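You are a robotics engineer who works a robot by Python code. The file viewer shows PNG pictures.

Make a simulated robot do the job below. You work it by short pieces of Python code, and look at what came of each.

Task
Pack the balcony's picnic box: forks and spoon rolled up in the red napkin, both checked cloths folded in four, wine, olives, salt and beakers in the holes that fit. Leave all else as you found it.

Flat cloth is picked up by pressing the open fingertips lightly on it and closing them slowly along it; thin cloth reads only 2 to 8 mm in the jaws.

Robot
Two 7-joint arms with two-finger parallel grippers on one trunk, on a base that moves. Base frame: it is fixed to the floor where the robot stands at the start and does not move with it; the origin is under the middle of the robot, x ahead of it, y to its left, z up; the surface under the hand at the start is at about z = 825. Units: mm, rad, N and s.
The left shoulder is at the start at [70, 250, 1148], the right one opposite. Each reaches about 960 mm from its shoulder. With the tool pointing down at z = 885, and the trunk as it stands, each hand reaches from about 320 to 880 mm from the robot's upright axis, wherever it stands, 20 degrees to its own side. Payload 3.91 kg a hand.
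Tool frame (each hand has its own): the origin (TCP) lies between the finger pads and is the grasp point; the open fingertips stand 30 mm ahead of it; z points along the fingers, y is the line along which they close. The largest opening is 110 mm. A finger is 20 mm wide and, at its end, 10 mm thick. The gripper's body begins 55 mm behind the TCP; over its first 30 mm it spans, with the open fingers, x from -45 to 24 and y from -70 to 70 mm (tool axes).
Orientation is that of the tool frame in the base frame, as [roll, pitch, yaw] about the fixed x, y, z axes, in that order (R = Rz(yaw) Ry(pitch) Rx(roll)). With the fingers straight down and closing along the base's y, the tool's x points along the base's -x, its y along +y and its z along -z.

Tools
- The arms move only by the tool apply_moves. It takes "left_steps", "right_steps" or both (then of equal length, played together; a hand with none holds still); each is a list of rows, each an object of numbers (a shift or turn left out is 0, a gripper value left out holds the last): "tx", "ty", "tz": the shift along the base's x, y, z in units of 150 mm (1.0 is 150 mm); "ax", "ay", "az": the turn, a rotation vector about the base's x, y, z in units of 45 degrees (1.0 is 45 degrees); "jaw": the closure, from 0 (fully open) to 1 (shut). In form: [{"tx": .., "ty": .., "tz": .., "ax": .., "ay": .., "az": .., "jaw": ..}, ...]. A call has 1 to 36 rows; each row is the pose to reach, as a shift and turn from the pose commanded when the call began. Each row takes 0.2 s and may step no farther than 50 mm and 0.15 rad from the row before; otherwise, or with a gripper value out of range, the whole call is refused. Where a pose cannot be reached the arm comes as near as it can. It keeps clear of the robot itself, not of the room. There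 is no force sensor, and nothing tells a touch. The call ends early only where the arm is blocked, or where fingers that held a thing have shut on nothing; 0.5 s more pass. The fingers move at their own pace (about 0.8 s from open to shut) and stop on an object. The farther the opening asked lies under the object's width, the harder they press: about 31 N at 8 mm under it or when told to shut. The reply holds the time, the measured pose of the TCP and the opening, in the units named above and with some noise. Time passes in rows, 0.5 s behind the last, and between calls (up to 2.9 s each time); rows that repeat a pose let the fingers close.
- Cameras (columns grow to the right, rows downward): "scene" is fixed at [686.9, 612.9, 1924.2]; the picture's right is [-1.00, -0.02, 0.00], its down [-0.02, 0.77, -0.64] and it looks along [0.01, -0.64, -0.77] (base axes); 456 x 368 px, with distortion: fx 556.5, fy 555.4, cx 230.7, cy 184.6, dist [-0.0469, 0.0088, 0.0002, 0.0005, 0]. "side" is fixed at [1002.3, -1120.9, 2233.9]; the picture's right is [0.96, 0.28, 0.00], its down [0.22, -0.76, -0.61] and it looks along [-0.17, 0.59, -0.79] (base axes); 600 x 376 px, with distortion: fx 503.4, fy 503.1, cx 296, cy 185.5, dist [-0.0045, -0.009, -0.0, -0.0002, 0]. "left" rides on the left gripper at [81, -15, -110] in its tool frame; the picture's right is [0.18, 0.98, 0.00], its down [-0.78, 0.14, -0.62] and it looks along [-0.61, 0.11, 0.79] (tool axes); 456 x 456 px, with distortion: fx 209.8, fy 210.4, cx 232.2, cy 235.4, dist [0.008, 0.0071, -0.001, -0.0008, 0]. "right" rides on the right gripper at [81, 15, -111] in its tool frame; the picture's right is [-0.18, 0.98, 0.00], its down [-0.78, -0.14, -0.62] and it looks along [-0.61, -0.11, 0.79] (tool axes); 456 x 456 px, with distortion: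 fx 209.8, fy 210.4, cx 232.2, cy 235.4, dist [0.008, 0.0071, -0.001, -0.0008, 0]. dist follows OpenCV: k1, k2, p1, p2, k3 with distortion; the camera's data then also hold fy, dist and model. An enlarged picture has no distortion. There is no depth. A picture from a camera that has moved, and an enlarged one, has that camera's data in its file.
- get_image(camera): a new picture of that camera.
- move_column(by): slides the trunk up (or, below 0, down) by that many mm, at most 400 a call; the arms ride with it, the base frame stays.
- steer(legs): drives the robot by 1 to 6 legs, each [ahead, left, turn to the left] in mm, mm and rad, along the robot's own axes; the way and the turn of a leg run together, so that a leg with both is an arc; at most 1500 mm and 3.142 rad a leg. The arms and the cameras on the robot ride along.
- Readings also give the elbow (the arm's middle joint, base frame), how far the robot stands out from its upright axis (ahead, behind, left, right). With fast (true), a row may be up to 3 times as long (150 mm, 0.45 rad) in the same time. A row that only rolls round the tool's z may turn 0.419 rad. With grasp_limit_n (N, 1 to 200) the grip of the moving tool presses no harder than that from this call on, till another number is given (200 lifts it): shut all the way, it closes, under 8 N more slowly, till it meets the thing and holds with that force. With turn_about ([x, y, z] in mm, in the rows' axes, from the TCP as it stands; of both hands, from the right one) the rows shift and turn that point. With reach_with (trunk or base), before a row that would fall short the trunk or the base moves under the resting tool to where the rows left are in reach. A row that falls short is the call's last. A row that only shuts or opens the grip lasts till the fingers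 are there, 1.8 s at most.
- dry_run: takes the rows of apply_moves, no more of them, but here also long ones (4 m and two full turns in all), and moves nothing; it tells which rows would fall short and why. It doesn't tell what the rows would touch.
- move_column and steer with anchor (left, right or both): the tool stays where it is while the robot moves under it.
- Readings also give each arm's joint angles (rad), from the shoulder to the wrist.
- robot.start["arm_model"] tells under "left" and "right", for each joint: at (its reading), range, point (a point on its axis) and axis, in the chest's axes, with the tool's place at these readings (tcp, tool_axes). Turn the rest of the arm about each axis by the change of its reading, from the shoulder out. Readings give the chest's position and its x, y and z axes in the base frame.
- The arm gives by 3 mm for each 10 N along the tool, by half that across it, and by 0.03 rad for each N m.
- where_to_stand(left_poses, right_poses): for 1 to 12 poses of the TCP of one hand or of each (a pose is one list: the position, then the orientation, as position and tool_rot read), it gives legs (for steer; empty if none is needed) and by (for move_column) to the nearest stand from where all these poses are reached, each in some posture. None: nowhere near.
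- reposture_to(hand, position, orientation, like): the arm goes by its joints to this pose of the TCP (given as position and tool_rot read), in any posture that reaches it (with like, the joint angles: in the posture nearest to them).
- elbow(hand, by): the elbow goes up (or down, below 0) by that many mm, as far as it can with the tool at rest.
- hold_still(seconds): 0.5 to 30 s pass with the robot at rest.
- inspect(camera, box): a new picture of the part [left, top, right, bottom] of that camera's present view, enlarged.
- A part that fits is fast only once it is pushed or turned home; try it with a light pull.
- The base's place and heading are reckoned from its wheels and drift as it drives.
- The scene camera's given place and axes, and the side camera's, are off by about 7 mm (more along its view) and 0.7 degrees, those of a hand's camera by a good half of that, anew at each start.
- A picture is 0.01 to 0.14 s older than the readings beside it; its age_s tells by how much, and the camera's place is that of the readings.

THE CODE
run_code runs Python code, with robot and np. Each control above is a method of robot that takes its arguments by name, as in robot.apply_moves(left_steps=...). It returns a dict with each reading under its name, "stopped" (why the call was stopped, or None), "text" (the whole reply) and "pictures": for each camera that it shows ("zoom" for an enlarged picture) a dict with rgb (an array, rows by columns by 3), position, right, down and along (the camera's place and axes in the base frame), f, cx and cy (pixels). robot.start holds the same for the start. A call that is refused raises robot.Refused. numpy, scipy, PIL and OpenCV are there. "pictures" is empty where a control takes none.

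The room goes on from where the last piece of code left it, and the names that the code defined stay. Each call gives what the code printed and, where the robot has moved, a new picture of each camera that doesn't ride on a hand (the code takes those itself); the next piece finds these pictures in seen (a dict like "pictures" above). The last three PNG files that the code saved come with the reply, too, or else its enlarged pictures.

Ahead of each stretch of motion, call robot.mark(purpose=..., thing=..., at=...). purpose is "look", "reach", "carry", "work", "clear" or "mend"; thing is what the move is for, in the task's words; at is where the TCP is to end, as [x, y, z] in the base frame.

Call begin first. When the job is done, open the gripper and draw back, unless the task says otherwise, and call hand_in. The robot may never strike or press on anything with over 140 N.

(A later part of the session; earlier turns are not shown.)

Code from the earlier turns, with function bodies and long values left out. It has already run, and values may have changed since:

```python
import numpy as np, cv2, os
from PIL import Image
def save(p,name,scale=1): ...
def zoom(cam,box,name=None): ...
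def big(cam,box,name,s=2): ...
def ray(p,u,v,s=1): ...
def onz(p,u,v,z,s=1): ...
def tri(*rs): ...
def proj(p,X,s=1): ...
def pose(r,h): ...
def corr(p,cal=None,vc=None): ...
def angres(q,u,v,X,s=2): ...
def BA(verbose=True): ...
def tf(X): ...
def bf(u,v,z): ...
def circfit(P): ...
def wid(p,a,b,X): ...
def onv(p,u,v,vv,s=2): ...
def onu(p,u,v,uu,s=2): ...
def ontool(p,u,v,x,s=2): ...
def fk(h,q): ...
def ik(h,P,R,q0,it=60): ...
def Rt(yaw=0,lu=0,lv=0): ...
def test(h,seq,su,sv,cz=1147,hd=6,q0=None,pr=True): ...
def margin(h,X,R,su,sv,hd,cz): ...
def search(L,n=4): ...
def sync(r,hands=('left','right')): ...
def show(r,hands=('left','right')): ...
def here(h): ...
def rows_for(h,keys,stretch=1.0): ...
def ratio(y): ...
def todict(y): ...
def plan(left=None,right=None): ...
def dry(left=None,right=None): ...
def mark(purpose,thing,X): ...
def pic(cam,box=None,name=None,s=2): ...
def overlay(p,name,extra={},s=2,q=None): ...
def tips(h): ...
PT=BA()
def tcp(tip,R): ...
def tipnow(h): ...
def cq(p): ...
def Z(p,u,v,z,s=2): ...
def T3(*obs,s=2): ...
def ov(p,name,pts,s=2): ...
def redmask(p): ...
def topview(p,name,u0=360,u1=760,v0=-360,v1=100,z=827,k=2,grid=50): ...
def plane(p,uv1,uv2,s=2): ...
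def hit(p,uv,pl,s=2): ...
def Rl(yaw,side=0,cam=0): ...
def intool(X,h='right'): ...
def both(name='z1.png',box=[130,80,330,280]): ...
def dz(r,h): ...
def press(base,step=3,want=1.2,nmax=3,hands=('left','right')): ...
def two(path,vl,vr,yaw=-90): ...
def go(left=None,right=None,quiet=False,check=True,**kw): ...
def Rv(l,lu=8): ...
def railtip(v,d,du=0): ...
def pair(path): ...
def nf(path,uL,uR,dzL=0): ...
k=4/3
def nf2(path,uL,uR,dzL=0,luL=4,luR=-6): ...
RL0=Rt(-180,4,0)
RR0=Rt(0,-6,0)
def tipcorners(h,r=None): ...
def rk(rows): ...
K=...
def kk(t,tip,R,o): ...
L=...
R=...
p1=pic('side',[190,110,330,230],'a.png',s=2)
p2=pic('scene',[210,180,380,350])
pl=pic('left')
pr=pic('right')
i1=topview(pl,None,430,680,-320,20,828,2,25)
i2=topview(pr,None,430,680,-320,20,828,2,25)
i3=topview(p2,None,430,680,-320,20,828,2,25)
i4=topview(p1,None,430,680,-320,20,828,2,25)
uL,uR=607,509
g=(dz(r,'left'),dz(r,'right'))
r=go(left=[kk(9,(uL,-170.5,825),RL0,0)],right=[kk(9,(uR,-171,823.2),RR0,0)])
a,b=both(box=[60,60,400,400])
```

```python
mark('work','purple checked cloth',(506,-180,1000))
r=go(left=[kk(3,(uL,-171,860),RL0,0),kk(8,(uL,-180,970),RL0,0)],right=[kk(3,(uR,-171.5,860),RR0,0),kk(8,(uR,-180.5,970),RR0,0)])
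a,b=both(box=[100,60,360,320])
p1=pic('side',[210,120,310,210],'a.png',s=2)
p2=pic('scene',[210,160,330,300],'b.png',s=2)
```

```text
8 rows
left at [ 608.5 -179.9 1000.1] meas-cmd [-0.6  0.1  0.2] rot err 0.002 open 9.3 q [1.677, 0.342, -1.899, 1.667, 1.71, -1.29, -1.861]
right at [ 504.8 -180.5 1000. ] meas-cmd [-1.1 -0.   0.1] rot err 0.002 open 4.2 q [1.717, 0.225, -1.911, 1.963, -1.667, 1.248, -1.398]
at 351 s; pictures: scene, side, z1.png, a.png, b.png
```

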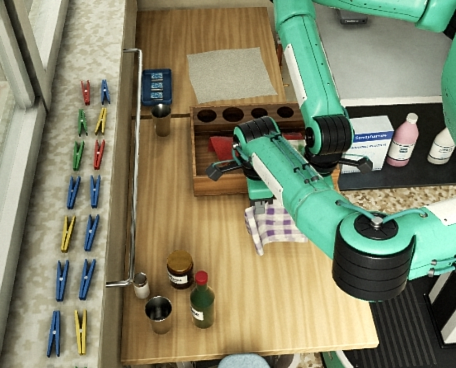

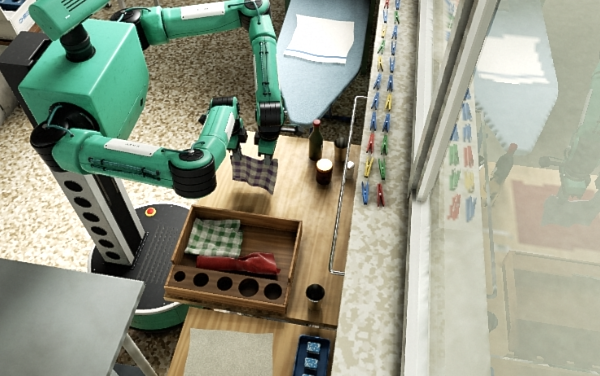

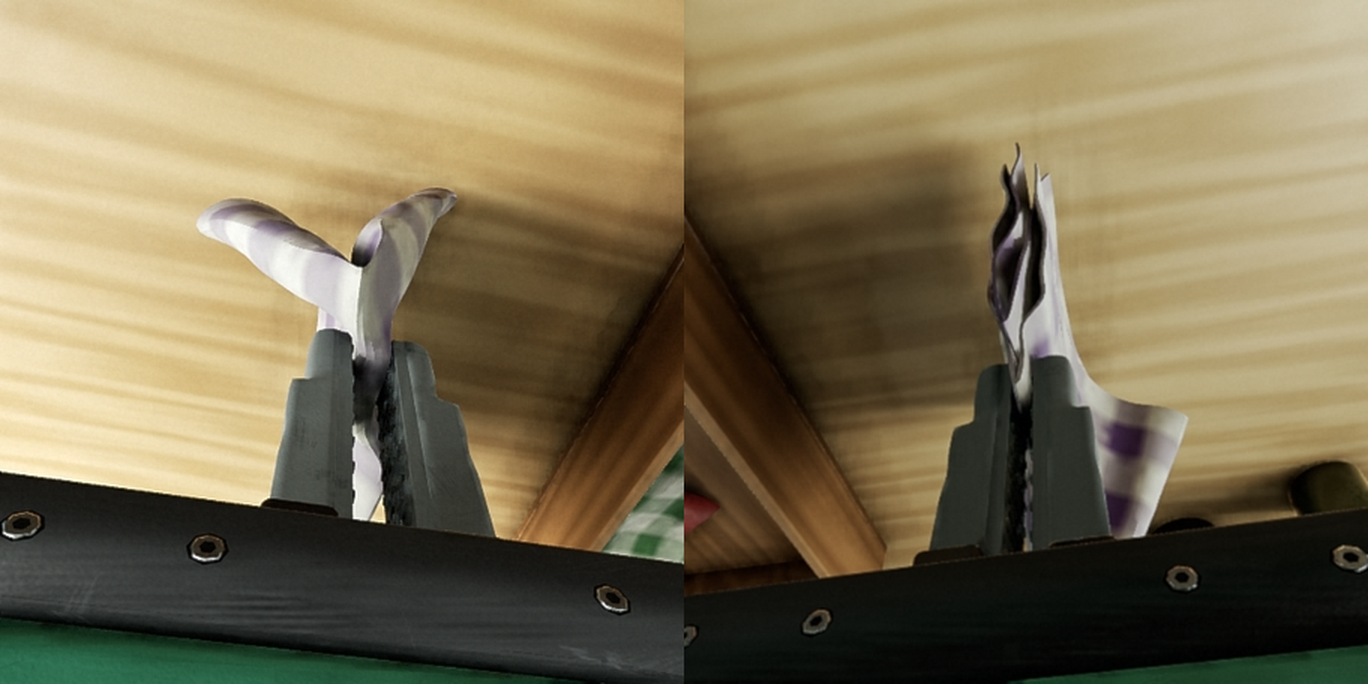

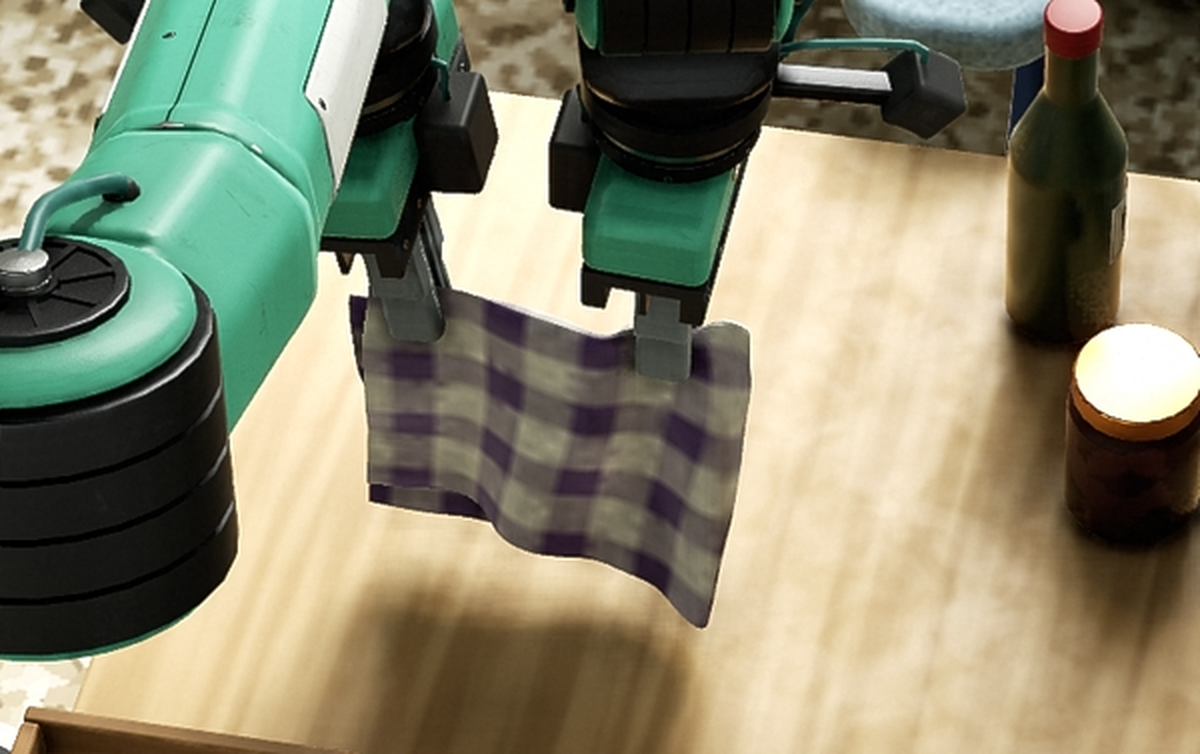

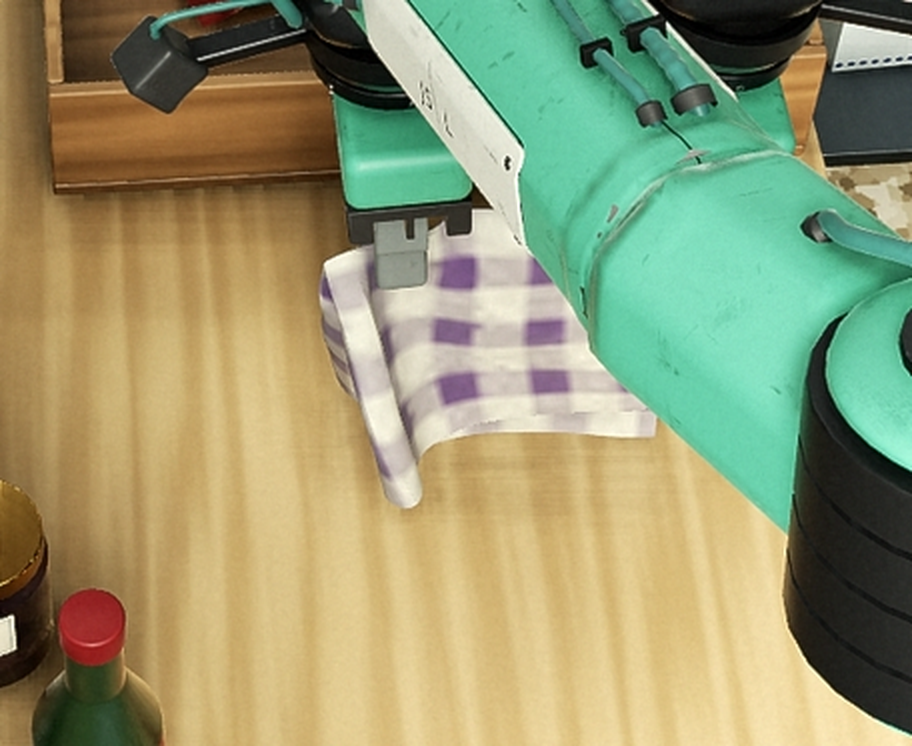

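```python
def Rc(yaw,lean): return Rl(yaw,0,lean)
print(np.round(tf(Rc(-30,25)[:,2]),2),np.round(tf(Rc(-30,25)[:,0]),2))
tasks=[('wine',(739,-2,985),(-40,-20,0,20)),('olives',(783.5,-103,905),(-20,0,20)),('salt',(874,-72,892),(-10,0,10)),('b1',(829,8,900),(0,10,20)),
('h5',(698.7,-584.5,993),(-70,-50,-30)),('h5h',(698.7,-584.5,1060),(-70,-50,-30)),('h4',(625.6,-584.5,913),(-70,-50,-30)),('h1',(414,-584.5,900),(-90,-70,-50)),('h2',(480,-584.5,920),(-90,-70,-50))]
res=[]
for su in(90,110,130,150):
  for sv in(-230,-250,-275,-300):
    for hd in(0,-10,-20,-30):
      ms=[max(margin('left',np.array(X,float),Rc(y,25),su,sv,hd,1261) for y in ys) for n,X,ys in tasks]
      ms.append(margin('right',np.array((822,-581,900.)),Rc(0,25),su,sv,hd,1261)); ms.append(margin('right',np.array((553,-584,920.)),Rc(0,25),su,sv,hd,1261))
      res.append((round(min(ms)),su,sv,hd,np.round(ms).astype(int).tolist(),round(margin('left',tcp((693,-460,875),RL0),RL0,su,sv,0,1261))))
for x in sorted(res,reverse=True)[:14]: print(x)
print([x for x in sorted(res,reverse=True) if x[3]==0][:3])
```

```text
[ 0.4 -0.2 -0.9] [-0.8  0.5 -0.4]
(101, 130, -300, -20, [176, 211, 212, 249, 168, 170, 152, 107, 135, 101, 145], 61)
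(100, 130, -275, -20, [169, 213, 212, 252, 151, 153, 141, 100, 119, 100, 147], 41)
(91, 150, -275, -20, [150, 195, 231, 236, 151, 153, 138, 91, 113, 119, 129], 48)
(88, 150, -300, -20, [157, 192, 231, 239, 168, 170, 149, 88, 127, 121, 126], 66)
(85, 130, -250, -20, [163, 218, 211, 252, 133, 135, 123, 85, 107, 98, 151], 21)
(83, 90, -300, -10, [244, 226, 138, 179, 97, 100, 101, 83, 98, 106, 140], 46)
(82, 110, -300, -20, [194, 229, 193, 231, 166, 170, 155, 116, 141, 82, 163], 54)
(81, 110, -275, -20, [187, 232, 193, 234, 148, 153, 143, 103, 125, 81, 165], 34)
(79, 110, -250, -20, [182, 236, 192, 236, 130, 134, 125, 92, 113, 79, 169], 13)
(78, 150, -300, -30, [137, 161, 247, 214, 221, 217, 199, 101, 158, 78, 167], 66)
(77, 150, -250, -20, [144, 200, 230, 234, 133, 135, 121, 77, 101, 117, 133], 28)
(77, 110, -300, -10, [225, 245, 156, 197, 101, 103, 101, 77, 94, 125, 122], 54)
(76, 150, -275, -30, [128, 161, 244, 208, 205, 207, 183, 113, 155, 76, 170], 48)
(76, 110, -230, -20, [178, 240, 191, 238, 115, 120, 113, 80, 100, 76, 173], -5)
[(38, 130, -300, 0, [243, 222, 135, 178, 38, 40, 45, 38, 47, 186, 66], 61), (34, 150, -300, 0, [224, 240, 154, 196, 42, 43, 46, 34, 45, 205, 50], 66), (33, 110, -300, 0, [245, 204, 116, 159, 33, 35, 43, 42, 49, 167, 83], 54)]
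at 351 s; pictures: none, as the robot has not moved
```

```python
mark('carry','purple checked cloth',(583,-250,1000))
r=robot.steer(legs=[[79,-71,0]]); print(r['stopped']); sync(r)
print(tipnow('left'),tipnow('right'))
print([l for l in r['text'].split('\n') if 'robot x' in l or 'opening' in l or 'chest pos' in l])
p3=pic('scene',[150,90,330,260]); p4=pic('side',[220,130,340,290])
pts=tipcorners('left')+tipcorners('right')
ov(p3,'a.png',pts); ov(p4,'b.png',pts)
```

```text
None
[ 684.3 -249.8  970.8] [ 586.3 -250.7  970.7]
['left_opening: 9.3', 'right_opening: 4.2', 'robot x, y, heading: [159.1, -263.1, 0.101]', 'chest position: [161.9, -262.2, 1266.5]']
at 355 s; pictures: scene, side, a.png, b.png
```

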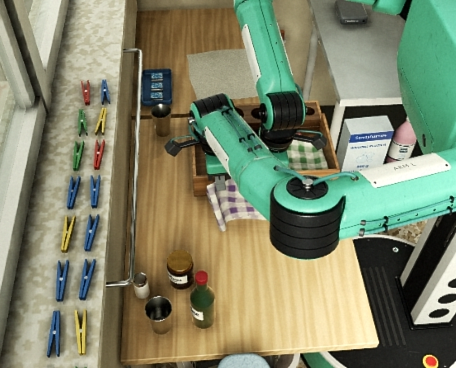

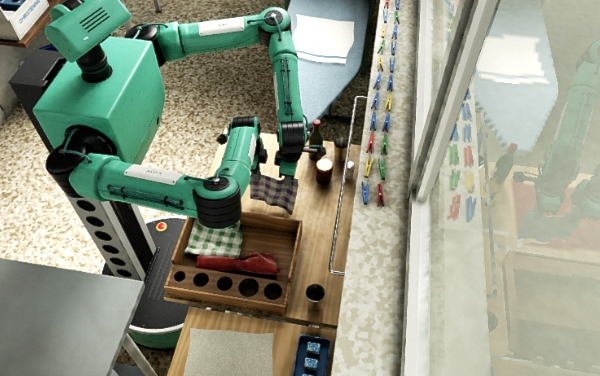

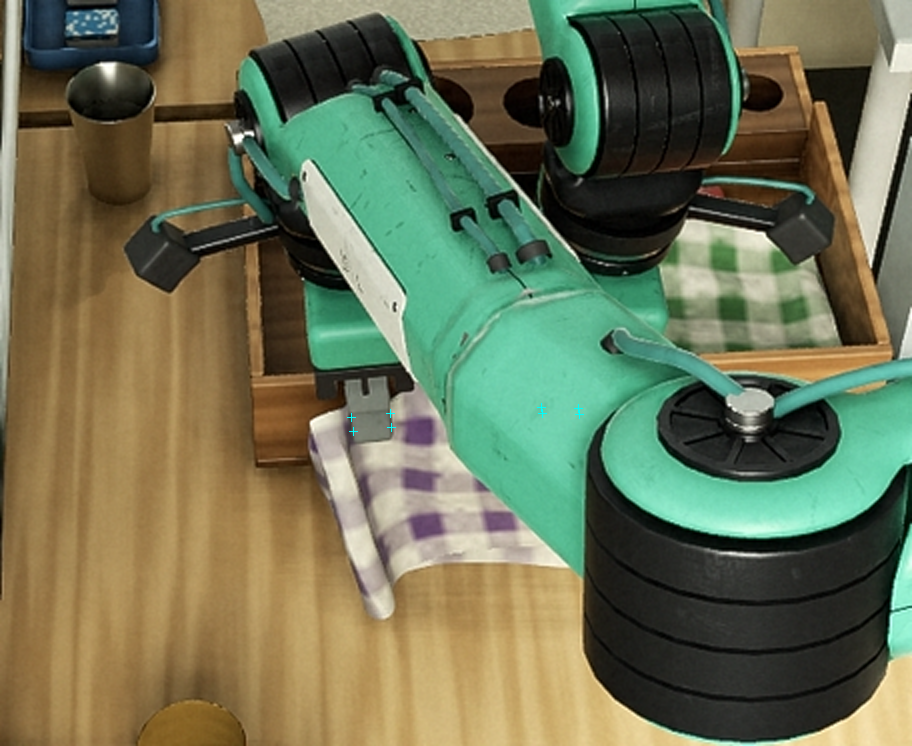

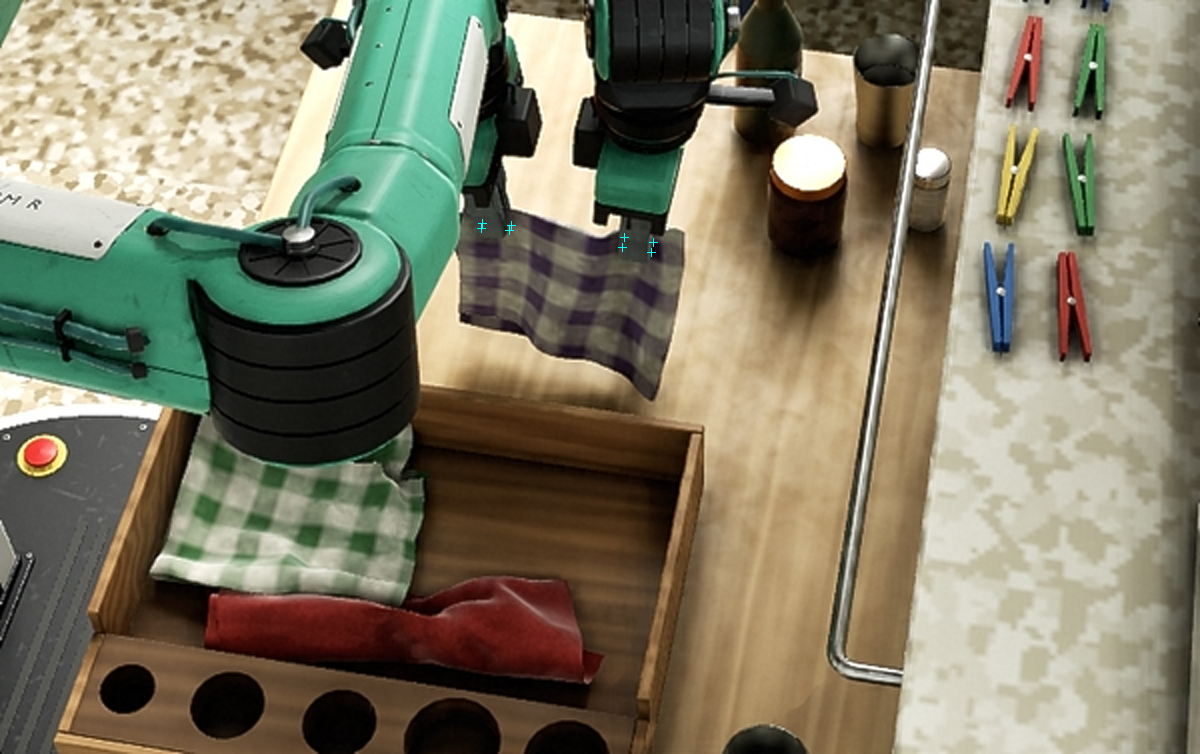

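```python
path=[(4,-325,982,0,0,-2),(7,-378,962,0,0,0),(10,-416,918,0,0,0),(13,-446,891,0,0,0),(16,-463,880,0,0,0)]
mark('carry','purple checked cloth',(593,-463,910))
r=go(**nf2(path,694,596,0))
a,b=both(box=[60,60,400,400])
p1=pic('side',[190,180,320,310],'a.png',s=2)
```

```text
16 rows
left at [ 696.9 -463.   908.8] meas-cmd [ 0.8  0.  -1.1] rot err 0.002 open 9.3 q [1.466, -0.206, -1.904, 1.058, 1.698, -1.269, -1.887]
right at [ 593.3 -462.8  909.4] meas-cmd [ 0.5  0.2 -0.5] rot err 0.001 open 4.2 q [1.644, 0.73, -2.142, 2.122, -1.936, 1.091, -1.653]
at 360 s; pictures: scene, side, z1.png, a.png
```

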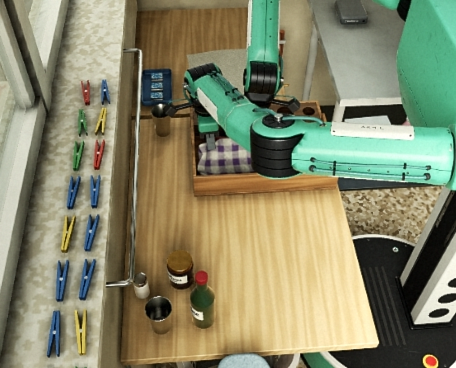

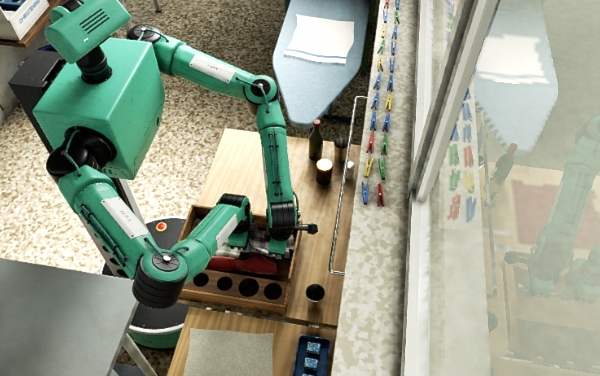

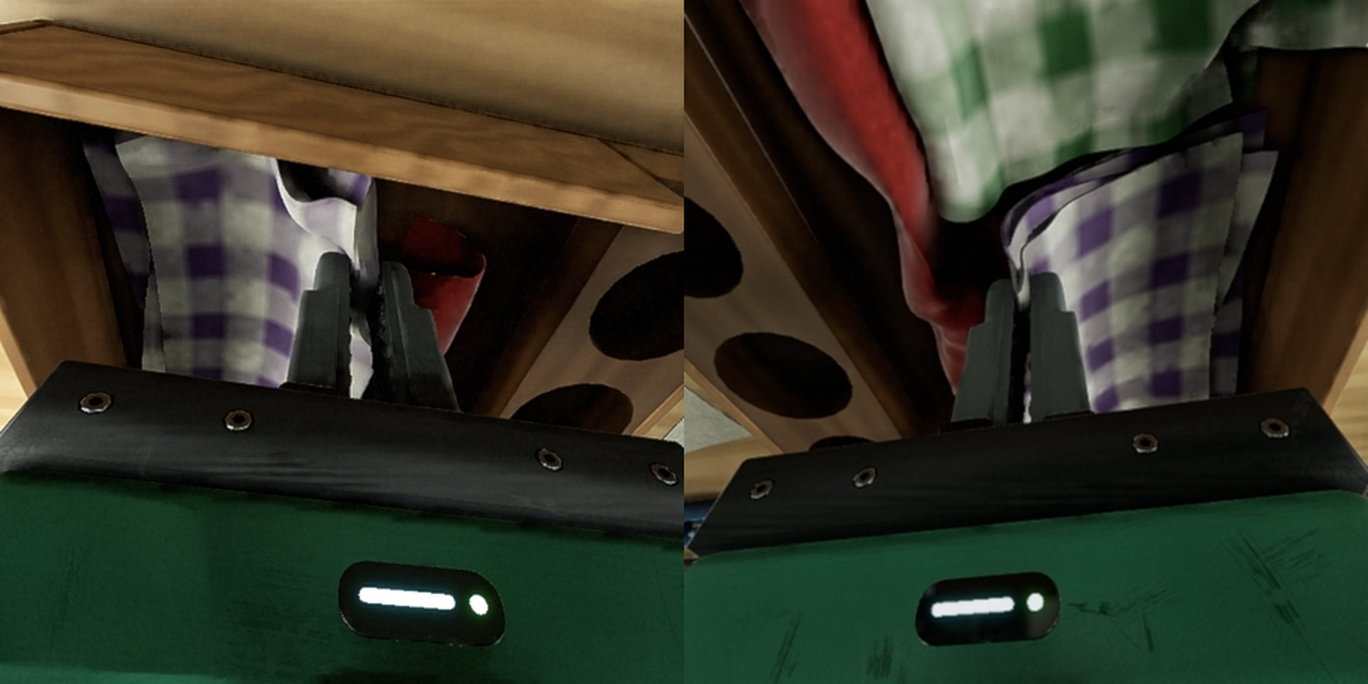

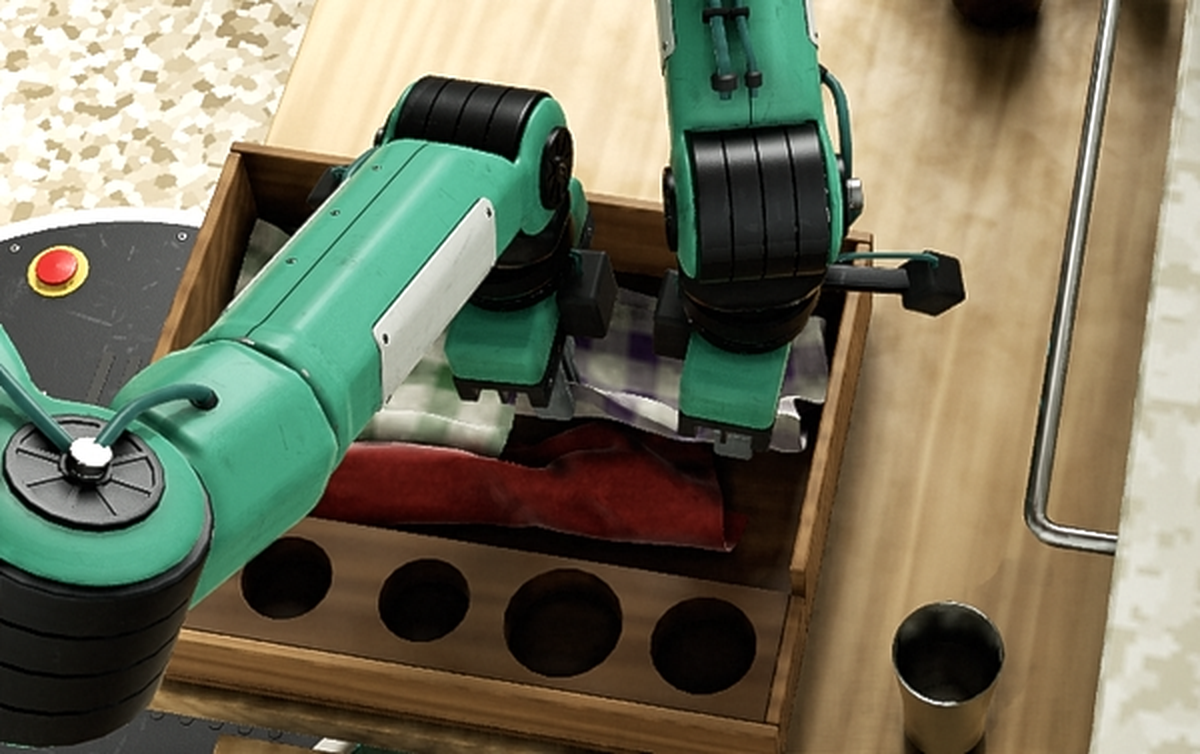

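```python
mark('clear','purple checked cloth',(593,-470,985))
path=[(2,-465,875,0,0),(5,-467,875,0,26),(8,-479,897,0,26),(11,-475,955,0,30)]
r=go(**nf2(path,694,596,0))
a,b=both(box=[60,60,400,400])
RW=Rc(-10,20)
L=[kk(4,(694,-420,1020),Rt(-160,2),40),kk(12,(690,-230,1075),Rl(-95,0,8),50),kk(21,(715,-25,1062),Rc(-22,19),50),kk(24,(720,0,1045),RW,50)]
R=[kk(4,(590,-540,1010),Rt(0,-5),35),kk(14,(600,-760,1030),Rt(-10,-5),70)]
mark('reach','wine',tcp((720,0,1045),RW))
r=go(left=L,right=R)
p1=pic('side',[160,190,320,320],'a.png',s=2)
p2=pic('scene',[180,80,350,210],'b.png',s=2)
```

```text
11 rows
left at [ 696.9 -475.2  984.2] meas-cmd [ 0.8 -0.2 -0.7] rot err 0.002 open 29.4 q [1.562, -0.206, -1.826, 1.091, 1.749, -1.361, -1.866]
right at [ 593.2 -475.7  984.2] meas-cmd [ 0.3 -0.7 -0.7] rot err 0.005 open 29.4 q [1.777, 0.813, -2.079, 2.197, -1.782, 1.175, -1.735]
27 rows
left at [ 710.7    2.3 1072.6] meas-cmd [ 0.8  0.6 -0.5] rot err 0.005 open 48.3 q [1.962, 0.993, -2.094, 2.011, 1.407, -1.068, 0.876]
right at [ 598.  -759.8 1059.3] meas-cmd [ 0.6  0.2 -0.6] rot err 0.004 open 70.4 q [2.025, 1.477, -2.087, 2.009, -1.604, 1.419, -2.442]
at 368 s; pictures: scene, side, z1.png, a.png, b.png
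```

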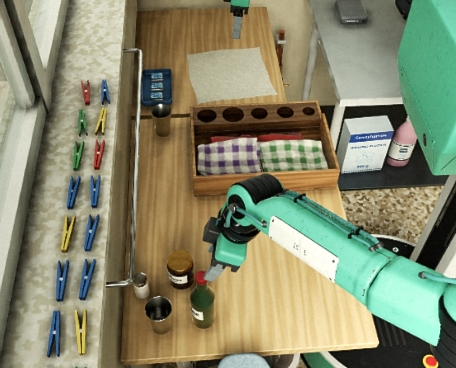

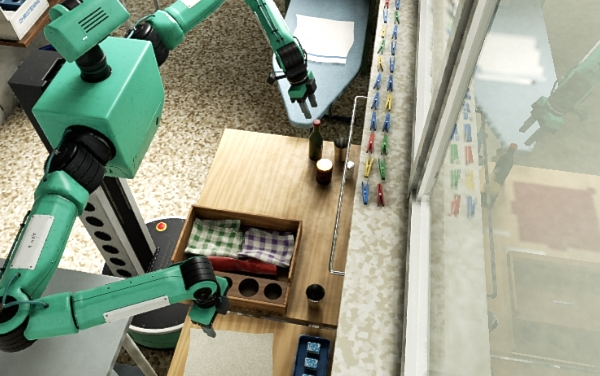

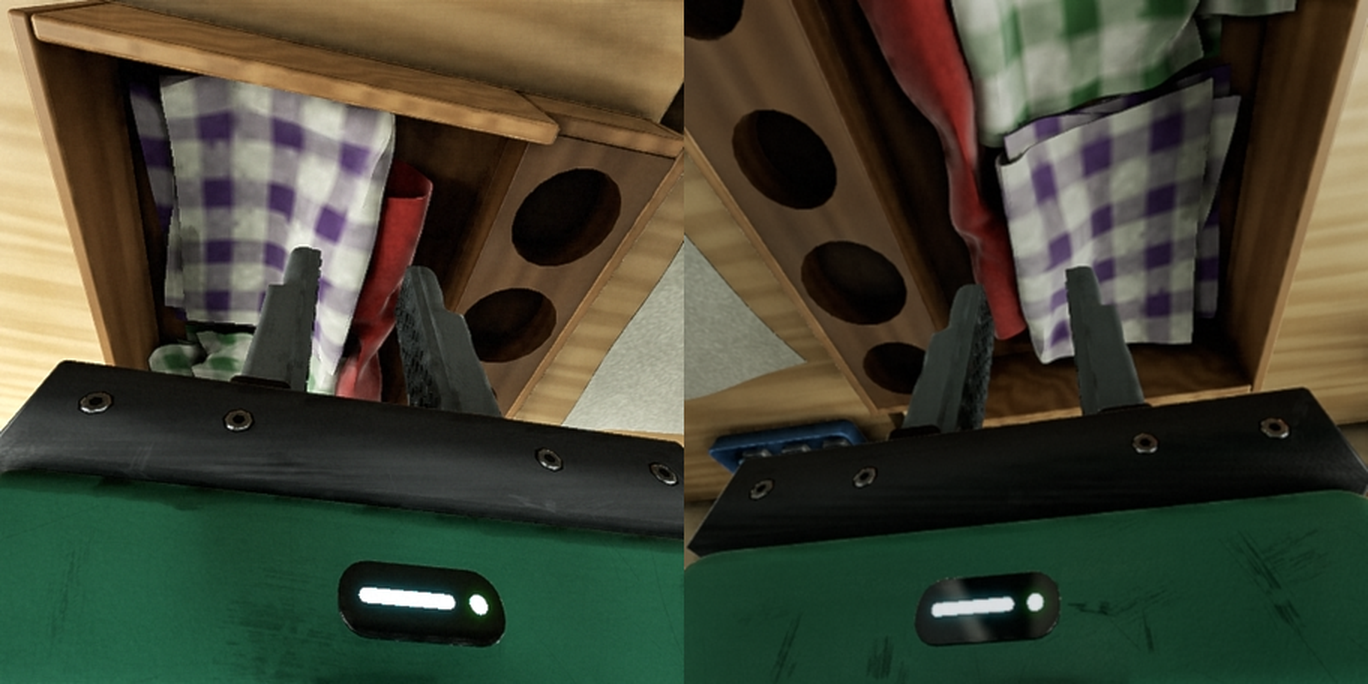

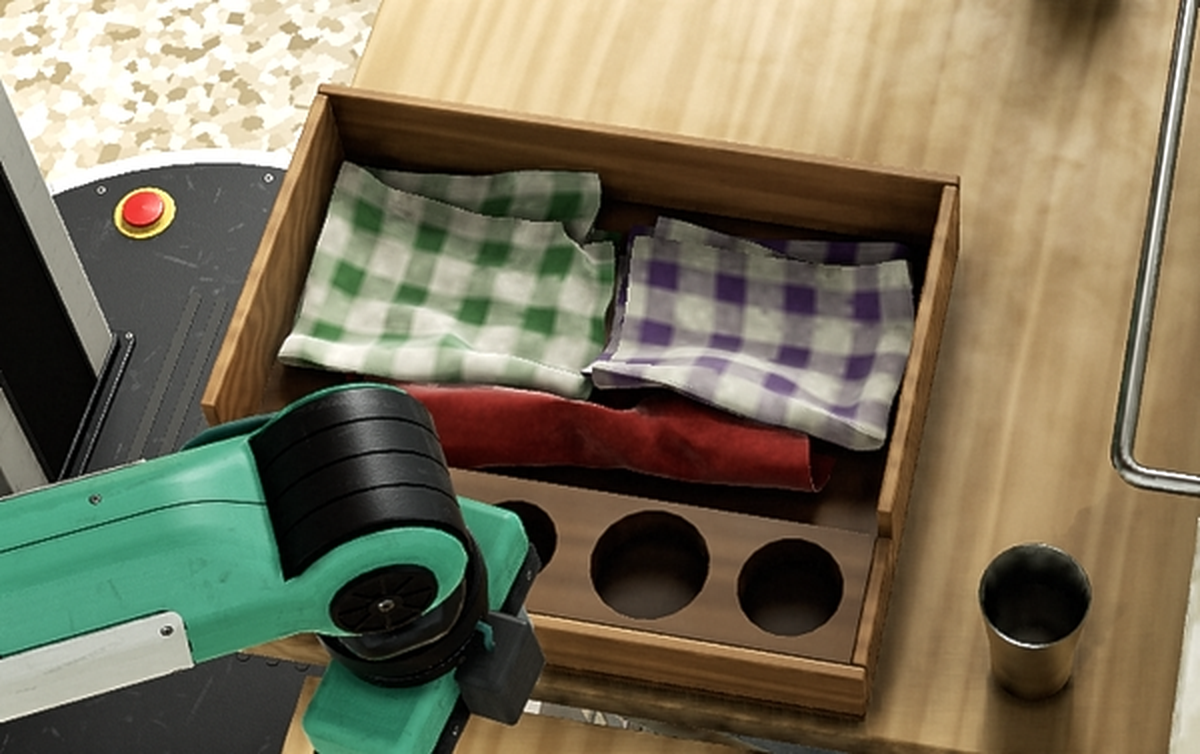

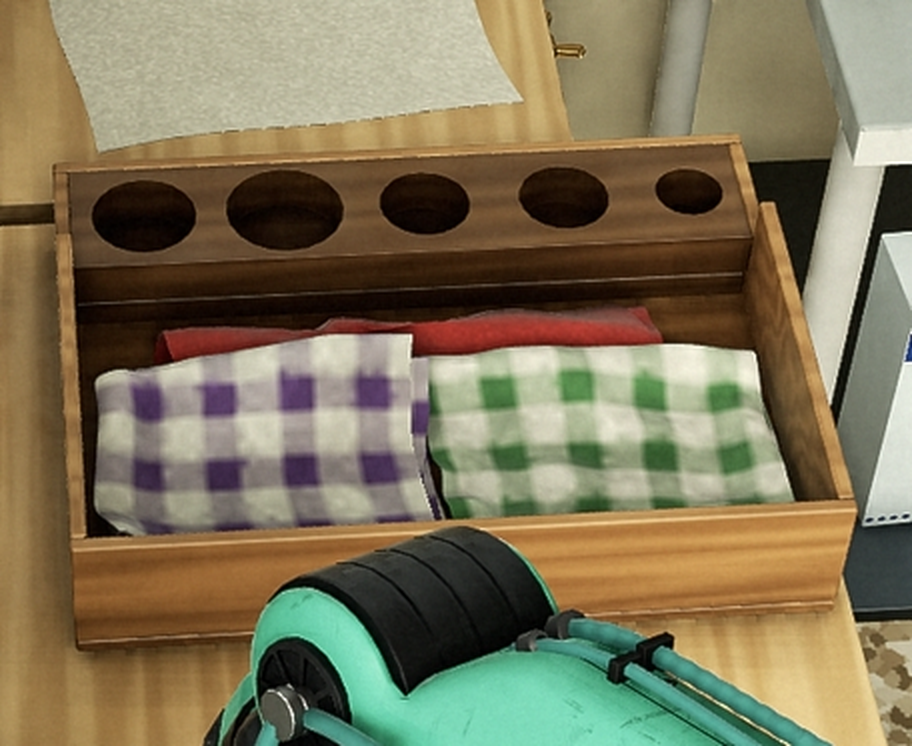

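```python
pl=pic('left',[130,130,330,330],'a.png',s=2)
p2=pic('scene',[125,240,235,340],'b.png',s=2)
p1=pic('side',[295,105,365,195],'c.png',s=2)
print({k_:np.round(tf(v_),1) for k_,v_ in PT.items()})
```

```text
{'h1': array([ 414.1, -583.8,  875.2]), 'h2': array([ 480.1, -584.1,  874.8]), 'h3': array([ 553.1, -584.6,  875. ]), 'h4': array([ 625.6, -584.4,  874.6]), 'h5': array([ 698.9, -584.7,  875.3]), 'winetop': array([ 738.8,   -1.6, 1005.5]), 'olivetop': array([ 783.2, -102.8,  905.4]), 'napFR': array([ 682.2, -254.7,  826.3]), 'napFL': array([687. ,   6.1, 827.6]), 'forkend': array([ 582. , -292.8,  828. ]), 'boxNR': array([ 380.6, -622.9,  878.1]), 'greyN': array([ 480. , -715.9,  825.6]), 'greyF': array([ 719.2, -690.3,  826.3]), 'beak1': array([829.2,   8.4, 903.6]), 'beak2': array([ 822.5, -581.3,  904. ]), 'spoonend': array([ 702.8, -234.3,  826.3]), 'purpR': array([ 860. , -564.2, 1095.2]), 'greenL': array([ 858.8,   -2.4, 1094.8])}
at 368 s; pictures: a.png, b.png, c.png
```

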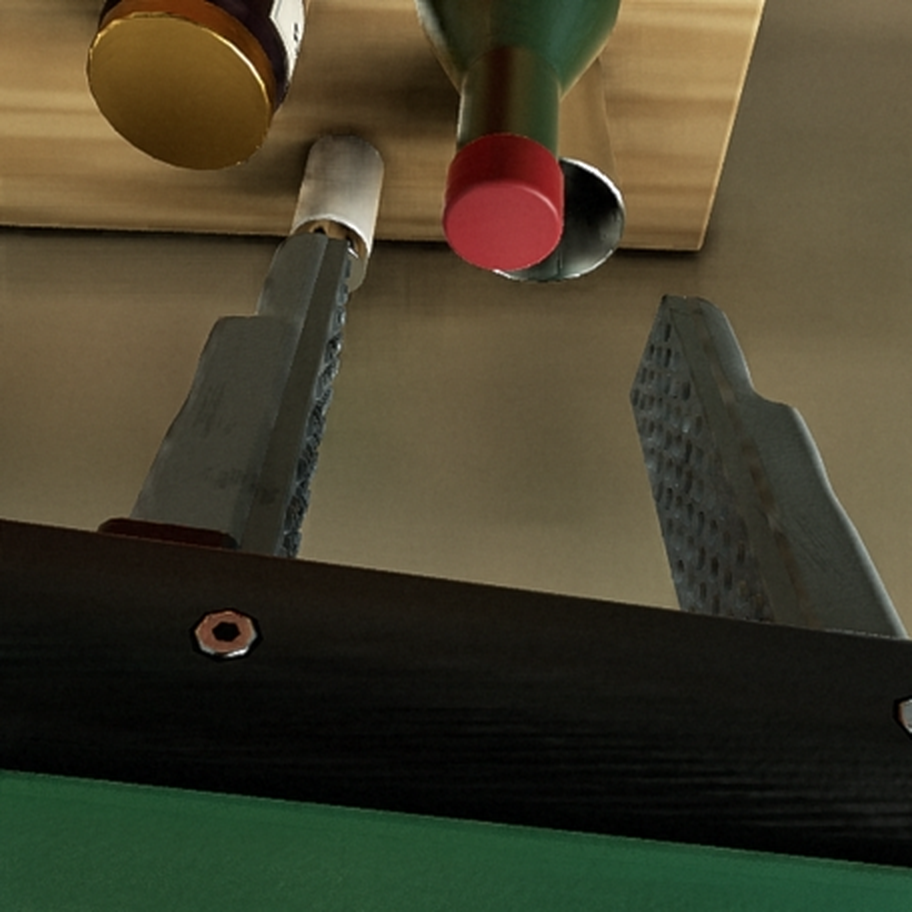

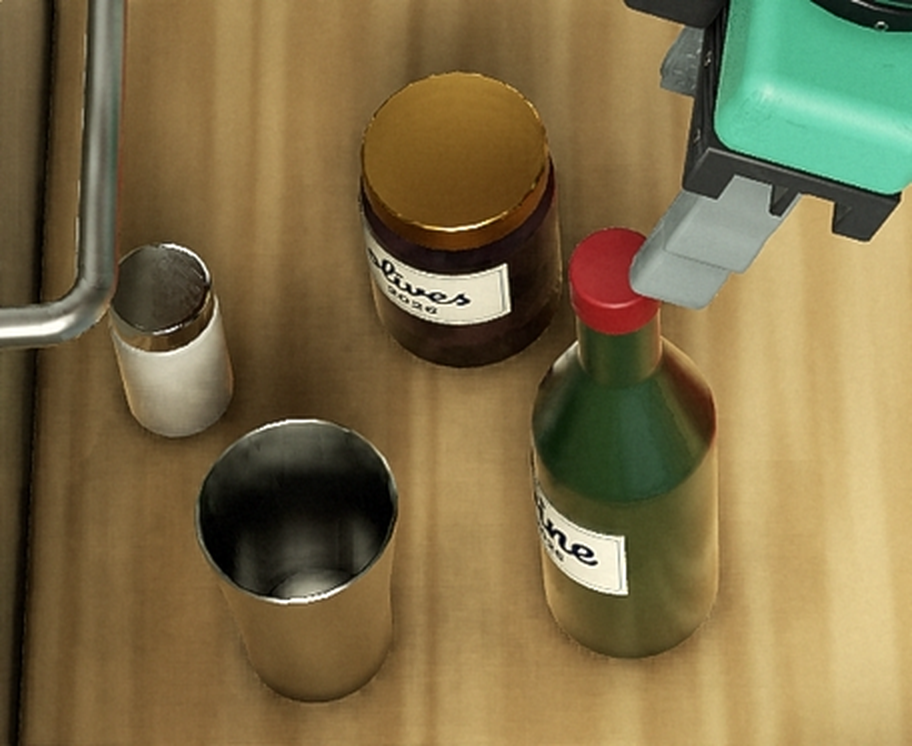

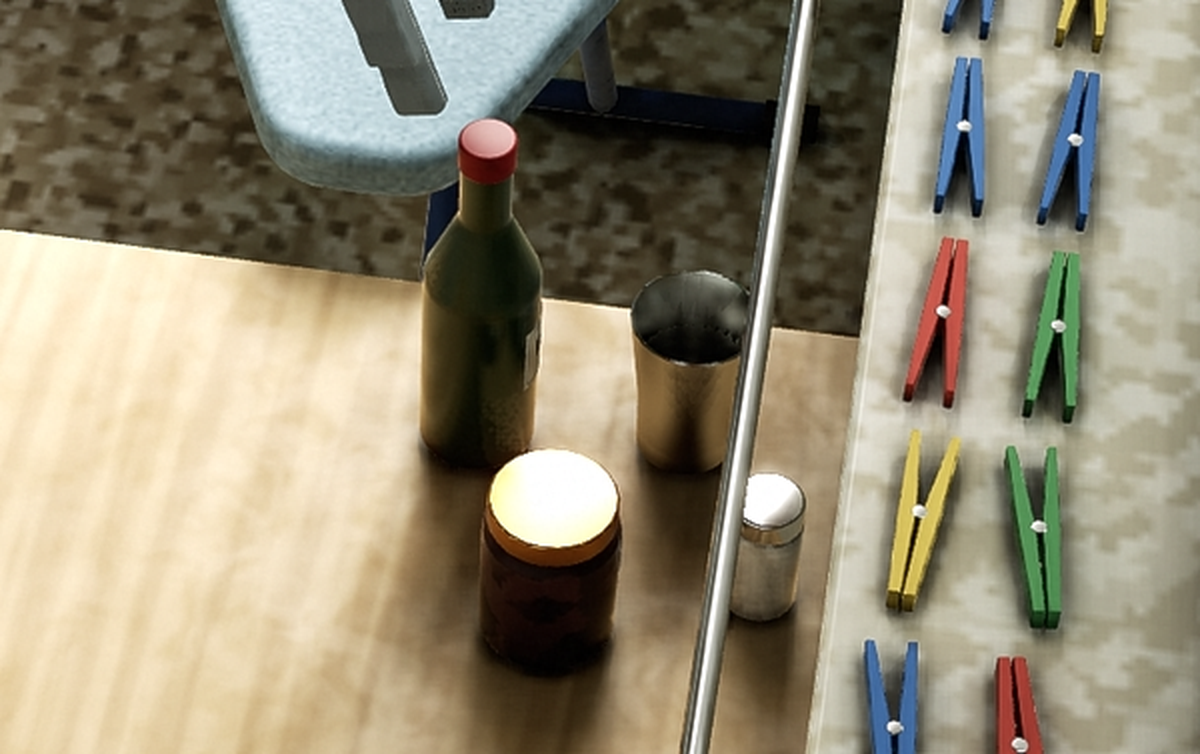

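```python
print('cap fixed',T3((p2,611,268),(p1,488,143)),'hand',Z(pl,503,221,1005.5))
print('lid fixed',T3((p2,455,150),(p1,554,498)),'hand',circfit([Z(pl,x,y,905) for x,y in((88,60),(110,115),(150,152),(200,169),(250,155),(272,115),(255,65),(200,22),(140,12))]))
print('salt',T3((p2,162,287),(p1,772,501)))
print('beak1',circfit([Z(p2,x,y,903.5) for x,y in((196,510),(225,445),(300,419),(375,450),(398,505),(370,572),(295,603),(222,572))]))
def circ(c,d,n=72): a=np.linspace(0,2*np.pi,n); return np.c_[c[0]+d/2*np.cos(a),c[1]+d/2*np.sin(a),np.full(n,c[2])]
def ovc(p,name,cs,s=2,gam=1.0,q=None):
    im=cv2.resize((255*(p['rgb']/255.)**gam).astype(np.uint8),None,fx=s,fy=s,interpolation=cv2.INTER_CUBIC).copy(); q=q or cq(p)
    for c,d,*col in cs:
        uv=proj(q,np.array([bf(*X) for X in circ(c,d,48)]),s)
        for x,y in uv:
            if 0<=x<im.shape[1] and 0<=y<im.shape[0]: cv2.circle(im,(int(round(x)),int(round(y))),1,col[0] if col else (0,255,255),-1)
    if name: Image.fromarray(im).save(name)
    return im
W0=(738.8,-1.6); O0=(783.2,-102.8); S0=(874,-72); B1=(829.2,8.4)
cs=[((*W0,1005.5),24),((*W0,990),24),((*W0,826),50.5),((*W0,930),50.5),((*O0,905),54),((*O0,826),57.5),((*O0,890),57.5),((*S0,884),28),((*S0,826),31),((*S0,872),31),((*B1,903.5),55),((*B1,826),42)]
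ovc(p2,'b.png',cs); ovc(p1,'c.png',cs); pl2=pic('left',[110,40,310,240]); ovc(pl2,'a.png',cs);
```

```text
cap fixed (array([ 739.5,   -2.5, 1003.2]), [0.3, 0.3]) hand [ 735.4    0.2 1005.5]
lid fixed (array([ 784. , -103.2,  905. ]), [0.5, 0.5]) hand (array([783.1, -99.5]), np.float64(53.22732270355204))
salt (array([871.7, -74.3, 886.9]), [1.5, 1.5])
beak1 (array([829.7,   8.1]), np.float64(55.591079278497766))
at 368 s; pictures: b.png, c.png, a.png
```

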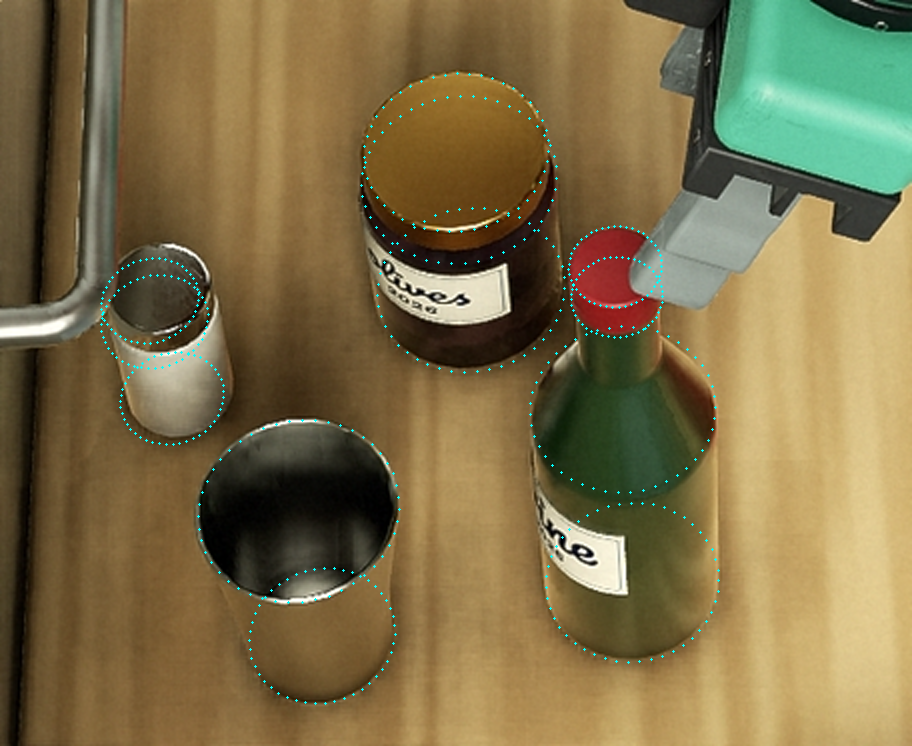

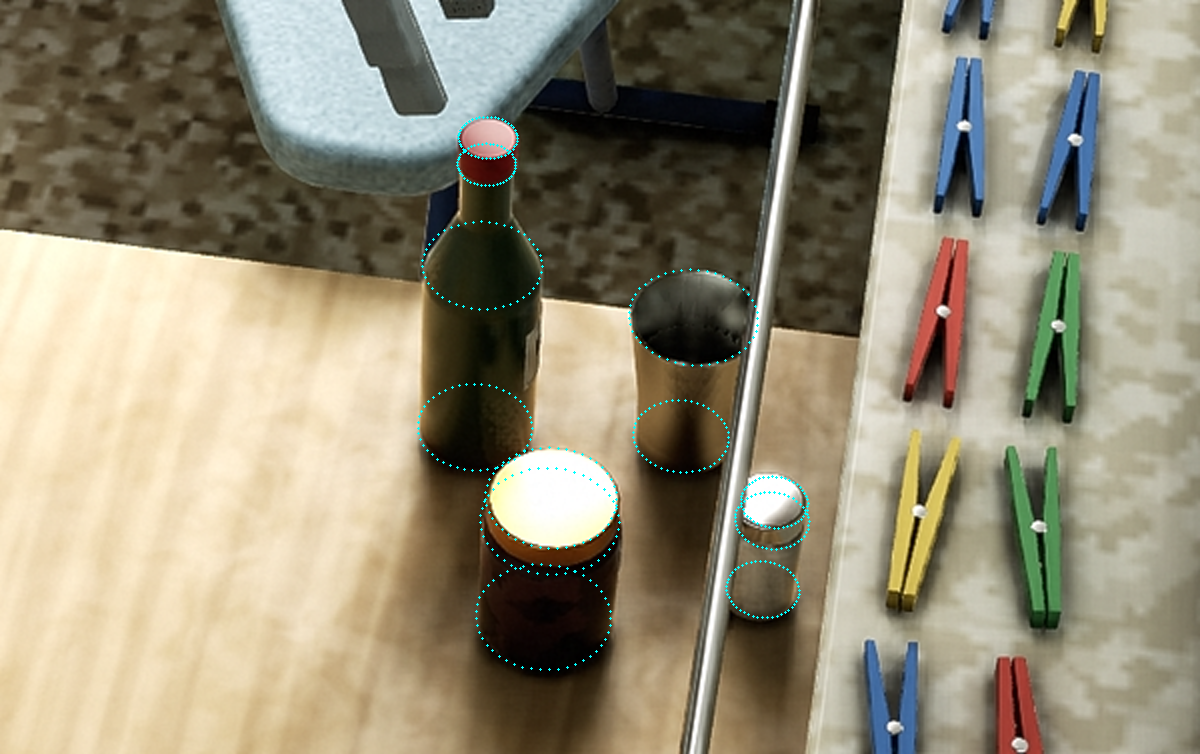

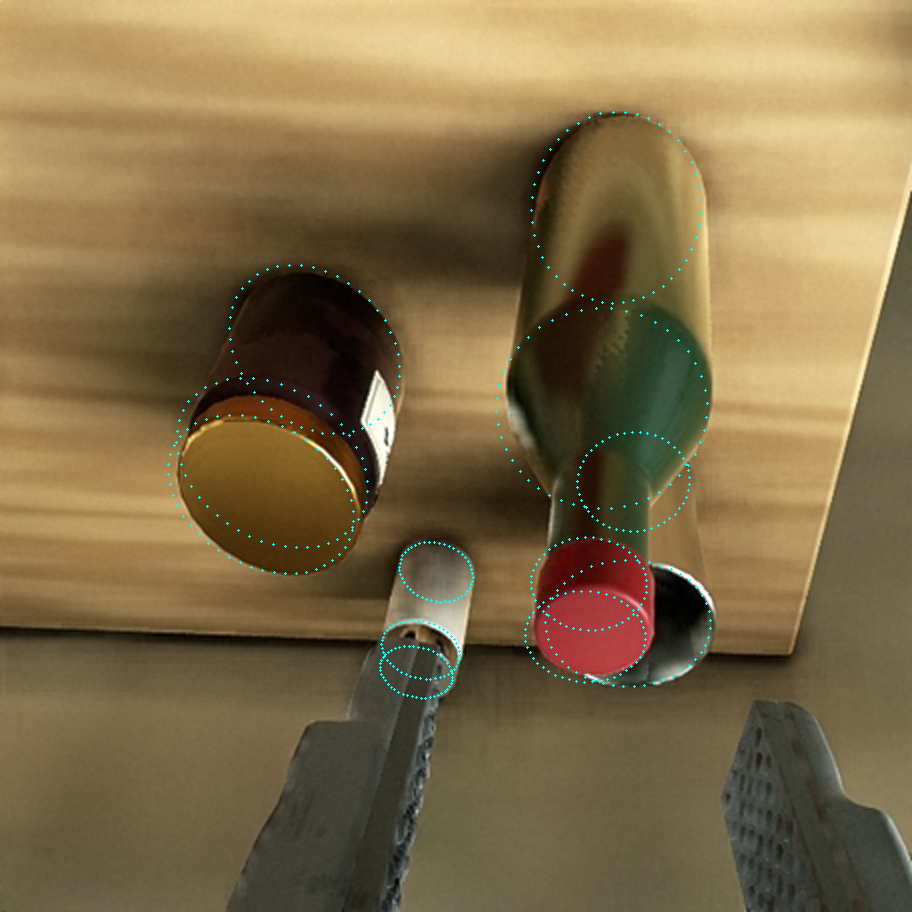

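```python
def grip_at(C,R,depth): return np.array(C,float)-(30-depth)*tf(R[:,2])
GW=grip_at((736.7,0.4,997),RW,18)
mark('reach','wine',GW)
r=go(left=[(3,GW-28*tf(RW[:,2]),RW,42),(7,GW,RW,40)])
pl=pic('left',[150,90,350,290],'a.png',s=1.5)
p1=pic('side',[295,105,345,165],'b.png',s=1.5)
for yaw,lean in((-50,20),(-60,20),(-70,20)):
    R5=Rc(yaw,lean); X=grip_at((698.9,-584.7,997+8),R5,18)
    dry(left=[(4,GW+[-10,-5,95],RW,0),(18,X+[0,25,90],R5,0),(22,X+[0,0,45],R5,0),(25,X,R5,0)])
```

```text
7 rows
left at [ 733.4    1.9 1007.4] meas-cmd [ 0.7  0.8 -0.8] rot err 0.005 open 39.4 q [1.845, 0.93, -2.136, 1.916, 1.325, -0.956, 0.895]
29 rows: every row is in reach
29 rows: every row is in reach
29 rows: every row is in reach
at 370 s; pictures: scene, side, a.png, b.png
```

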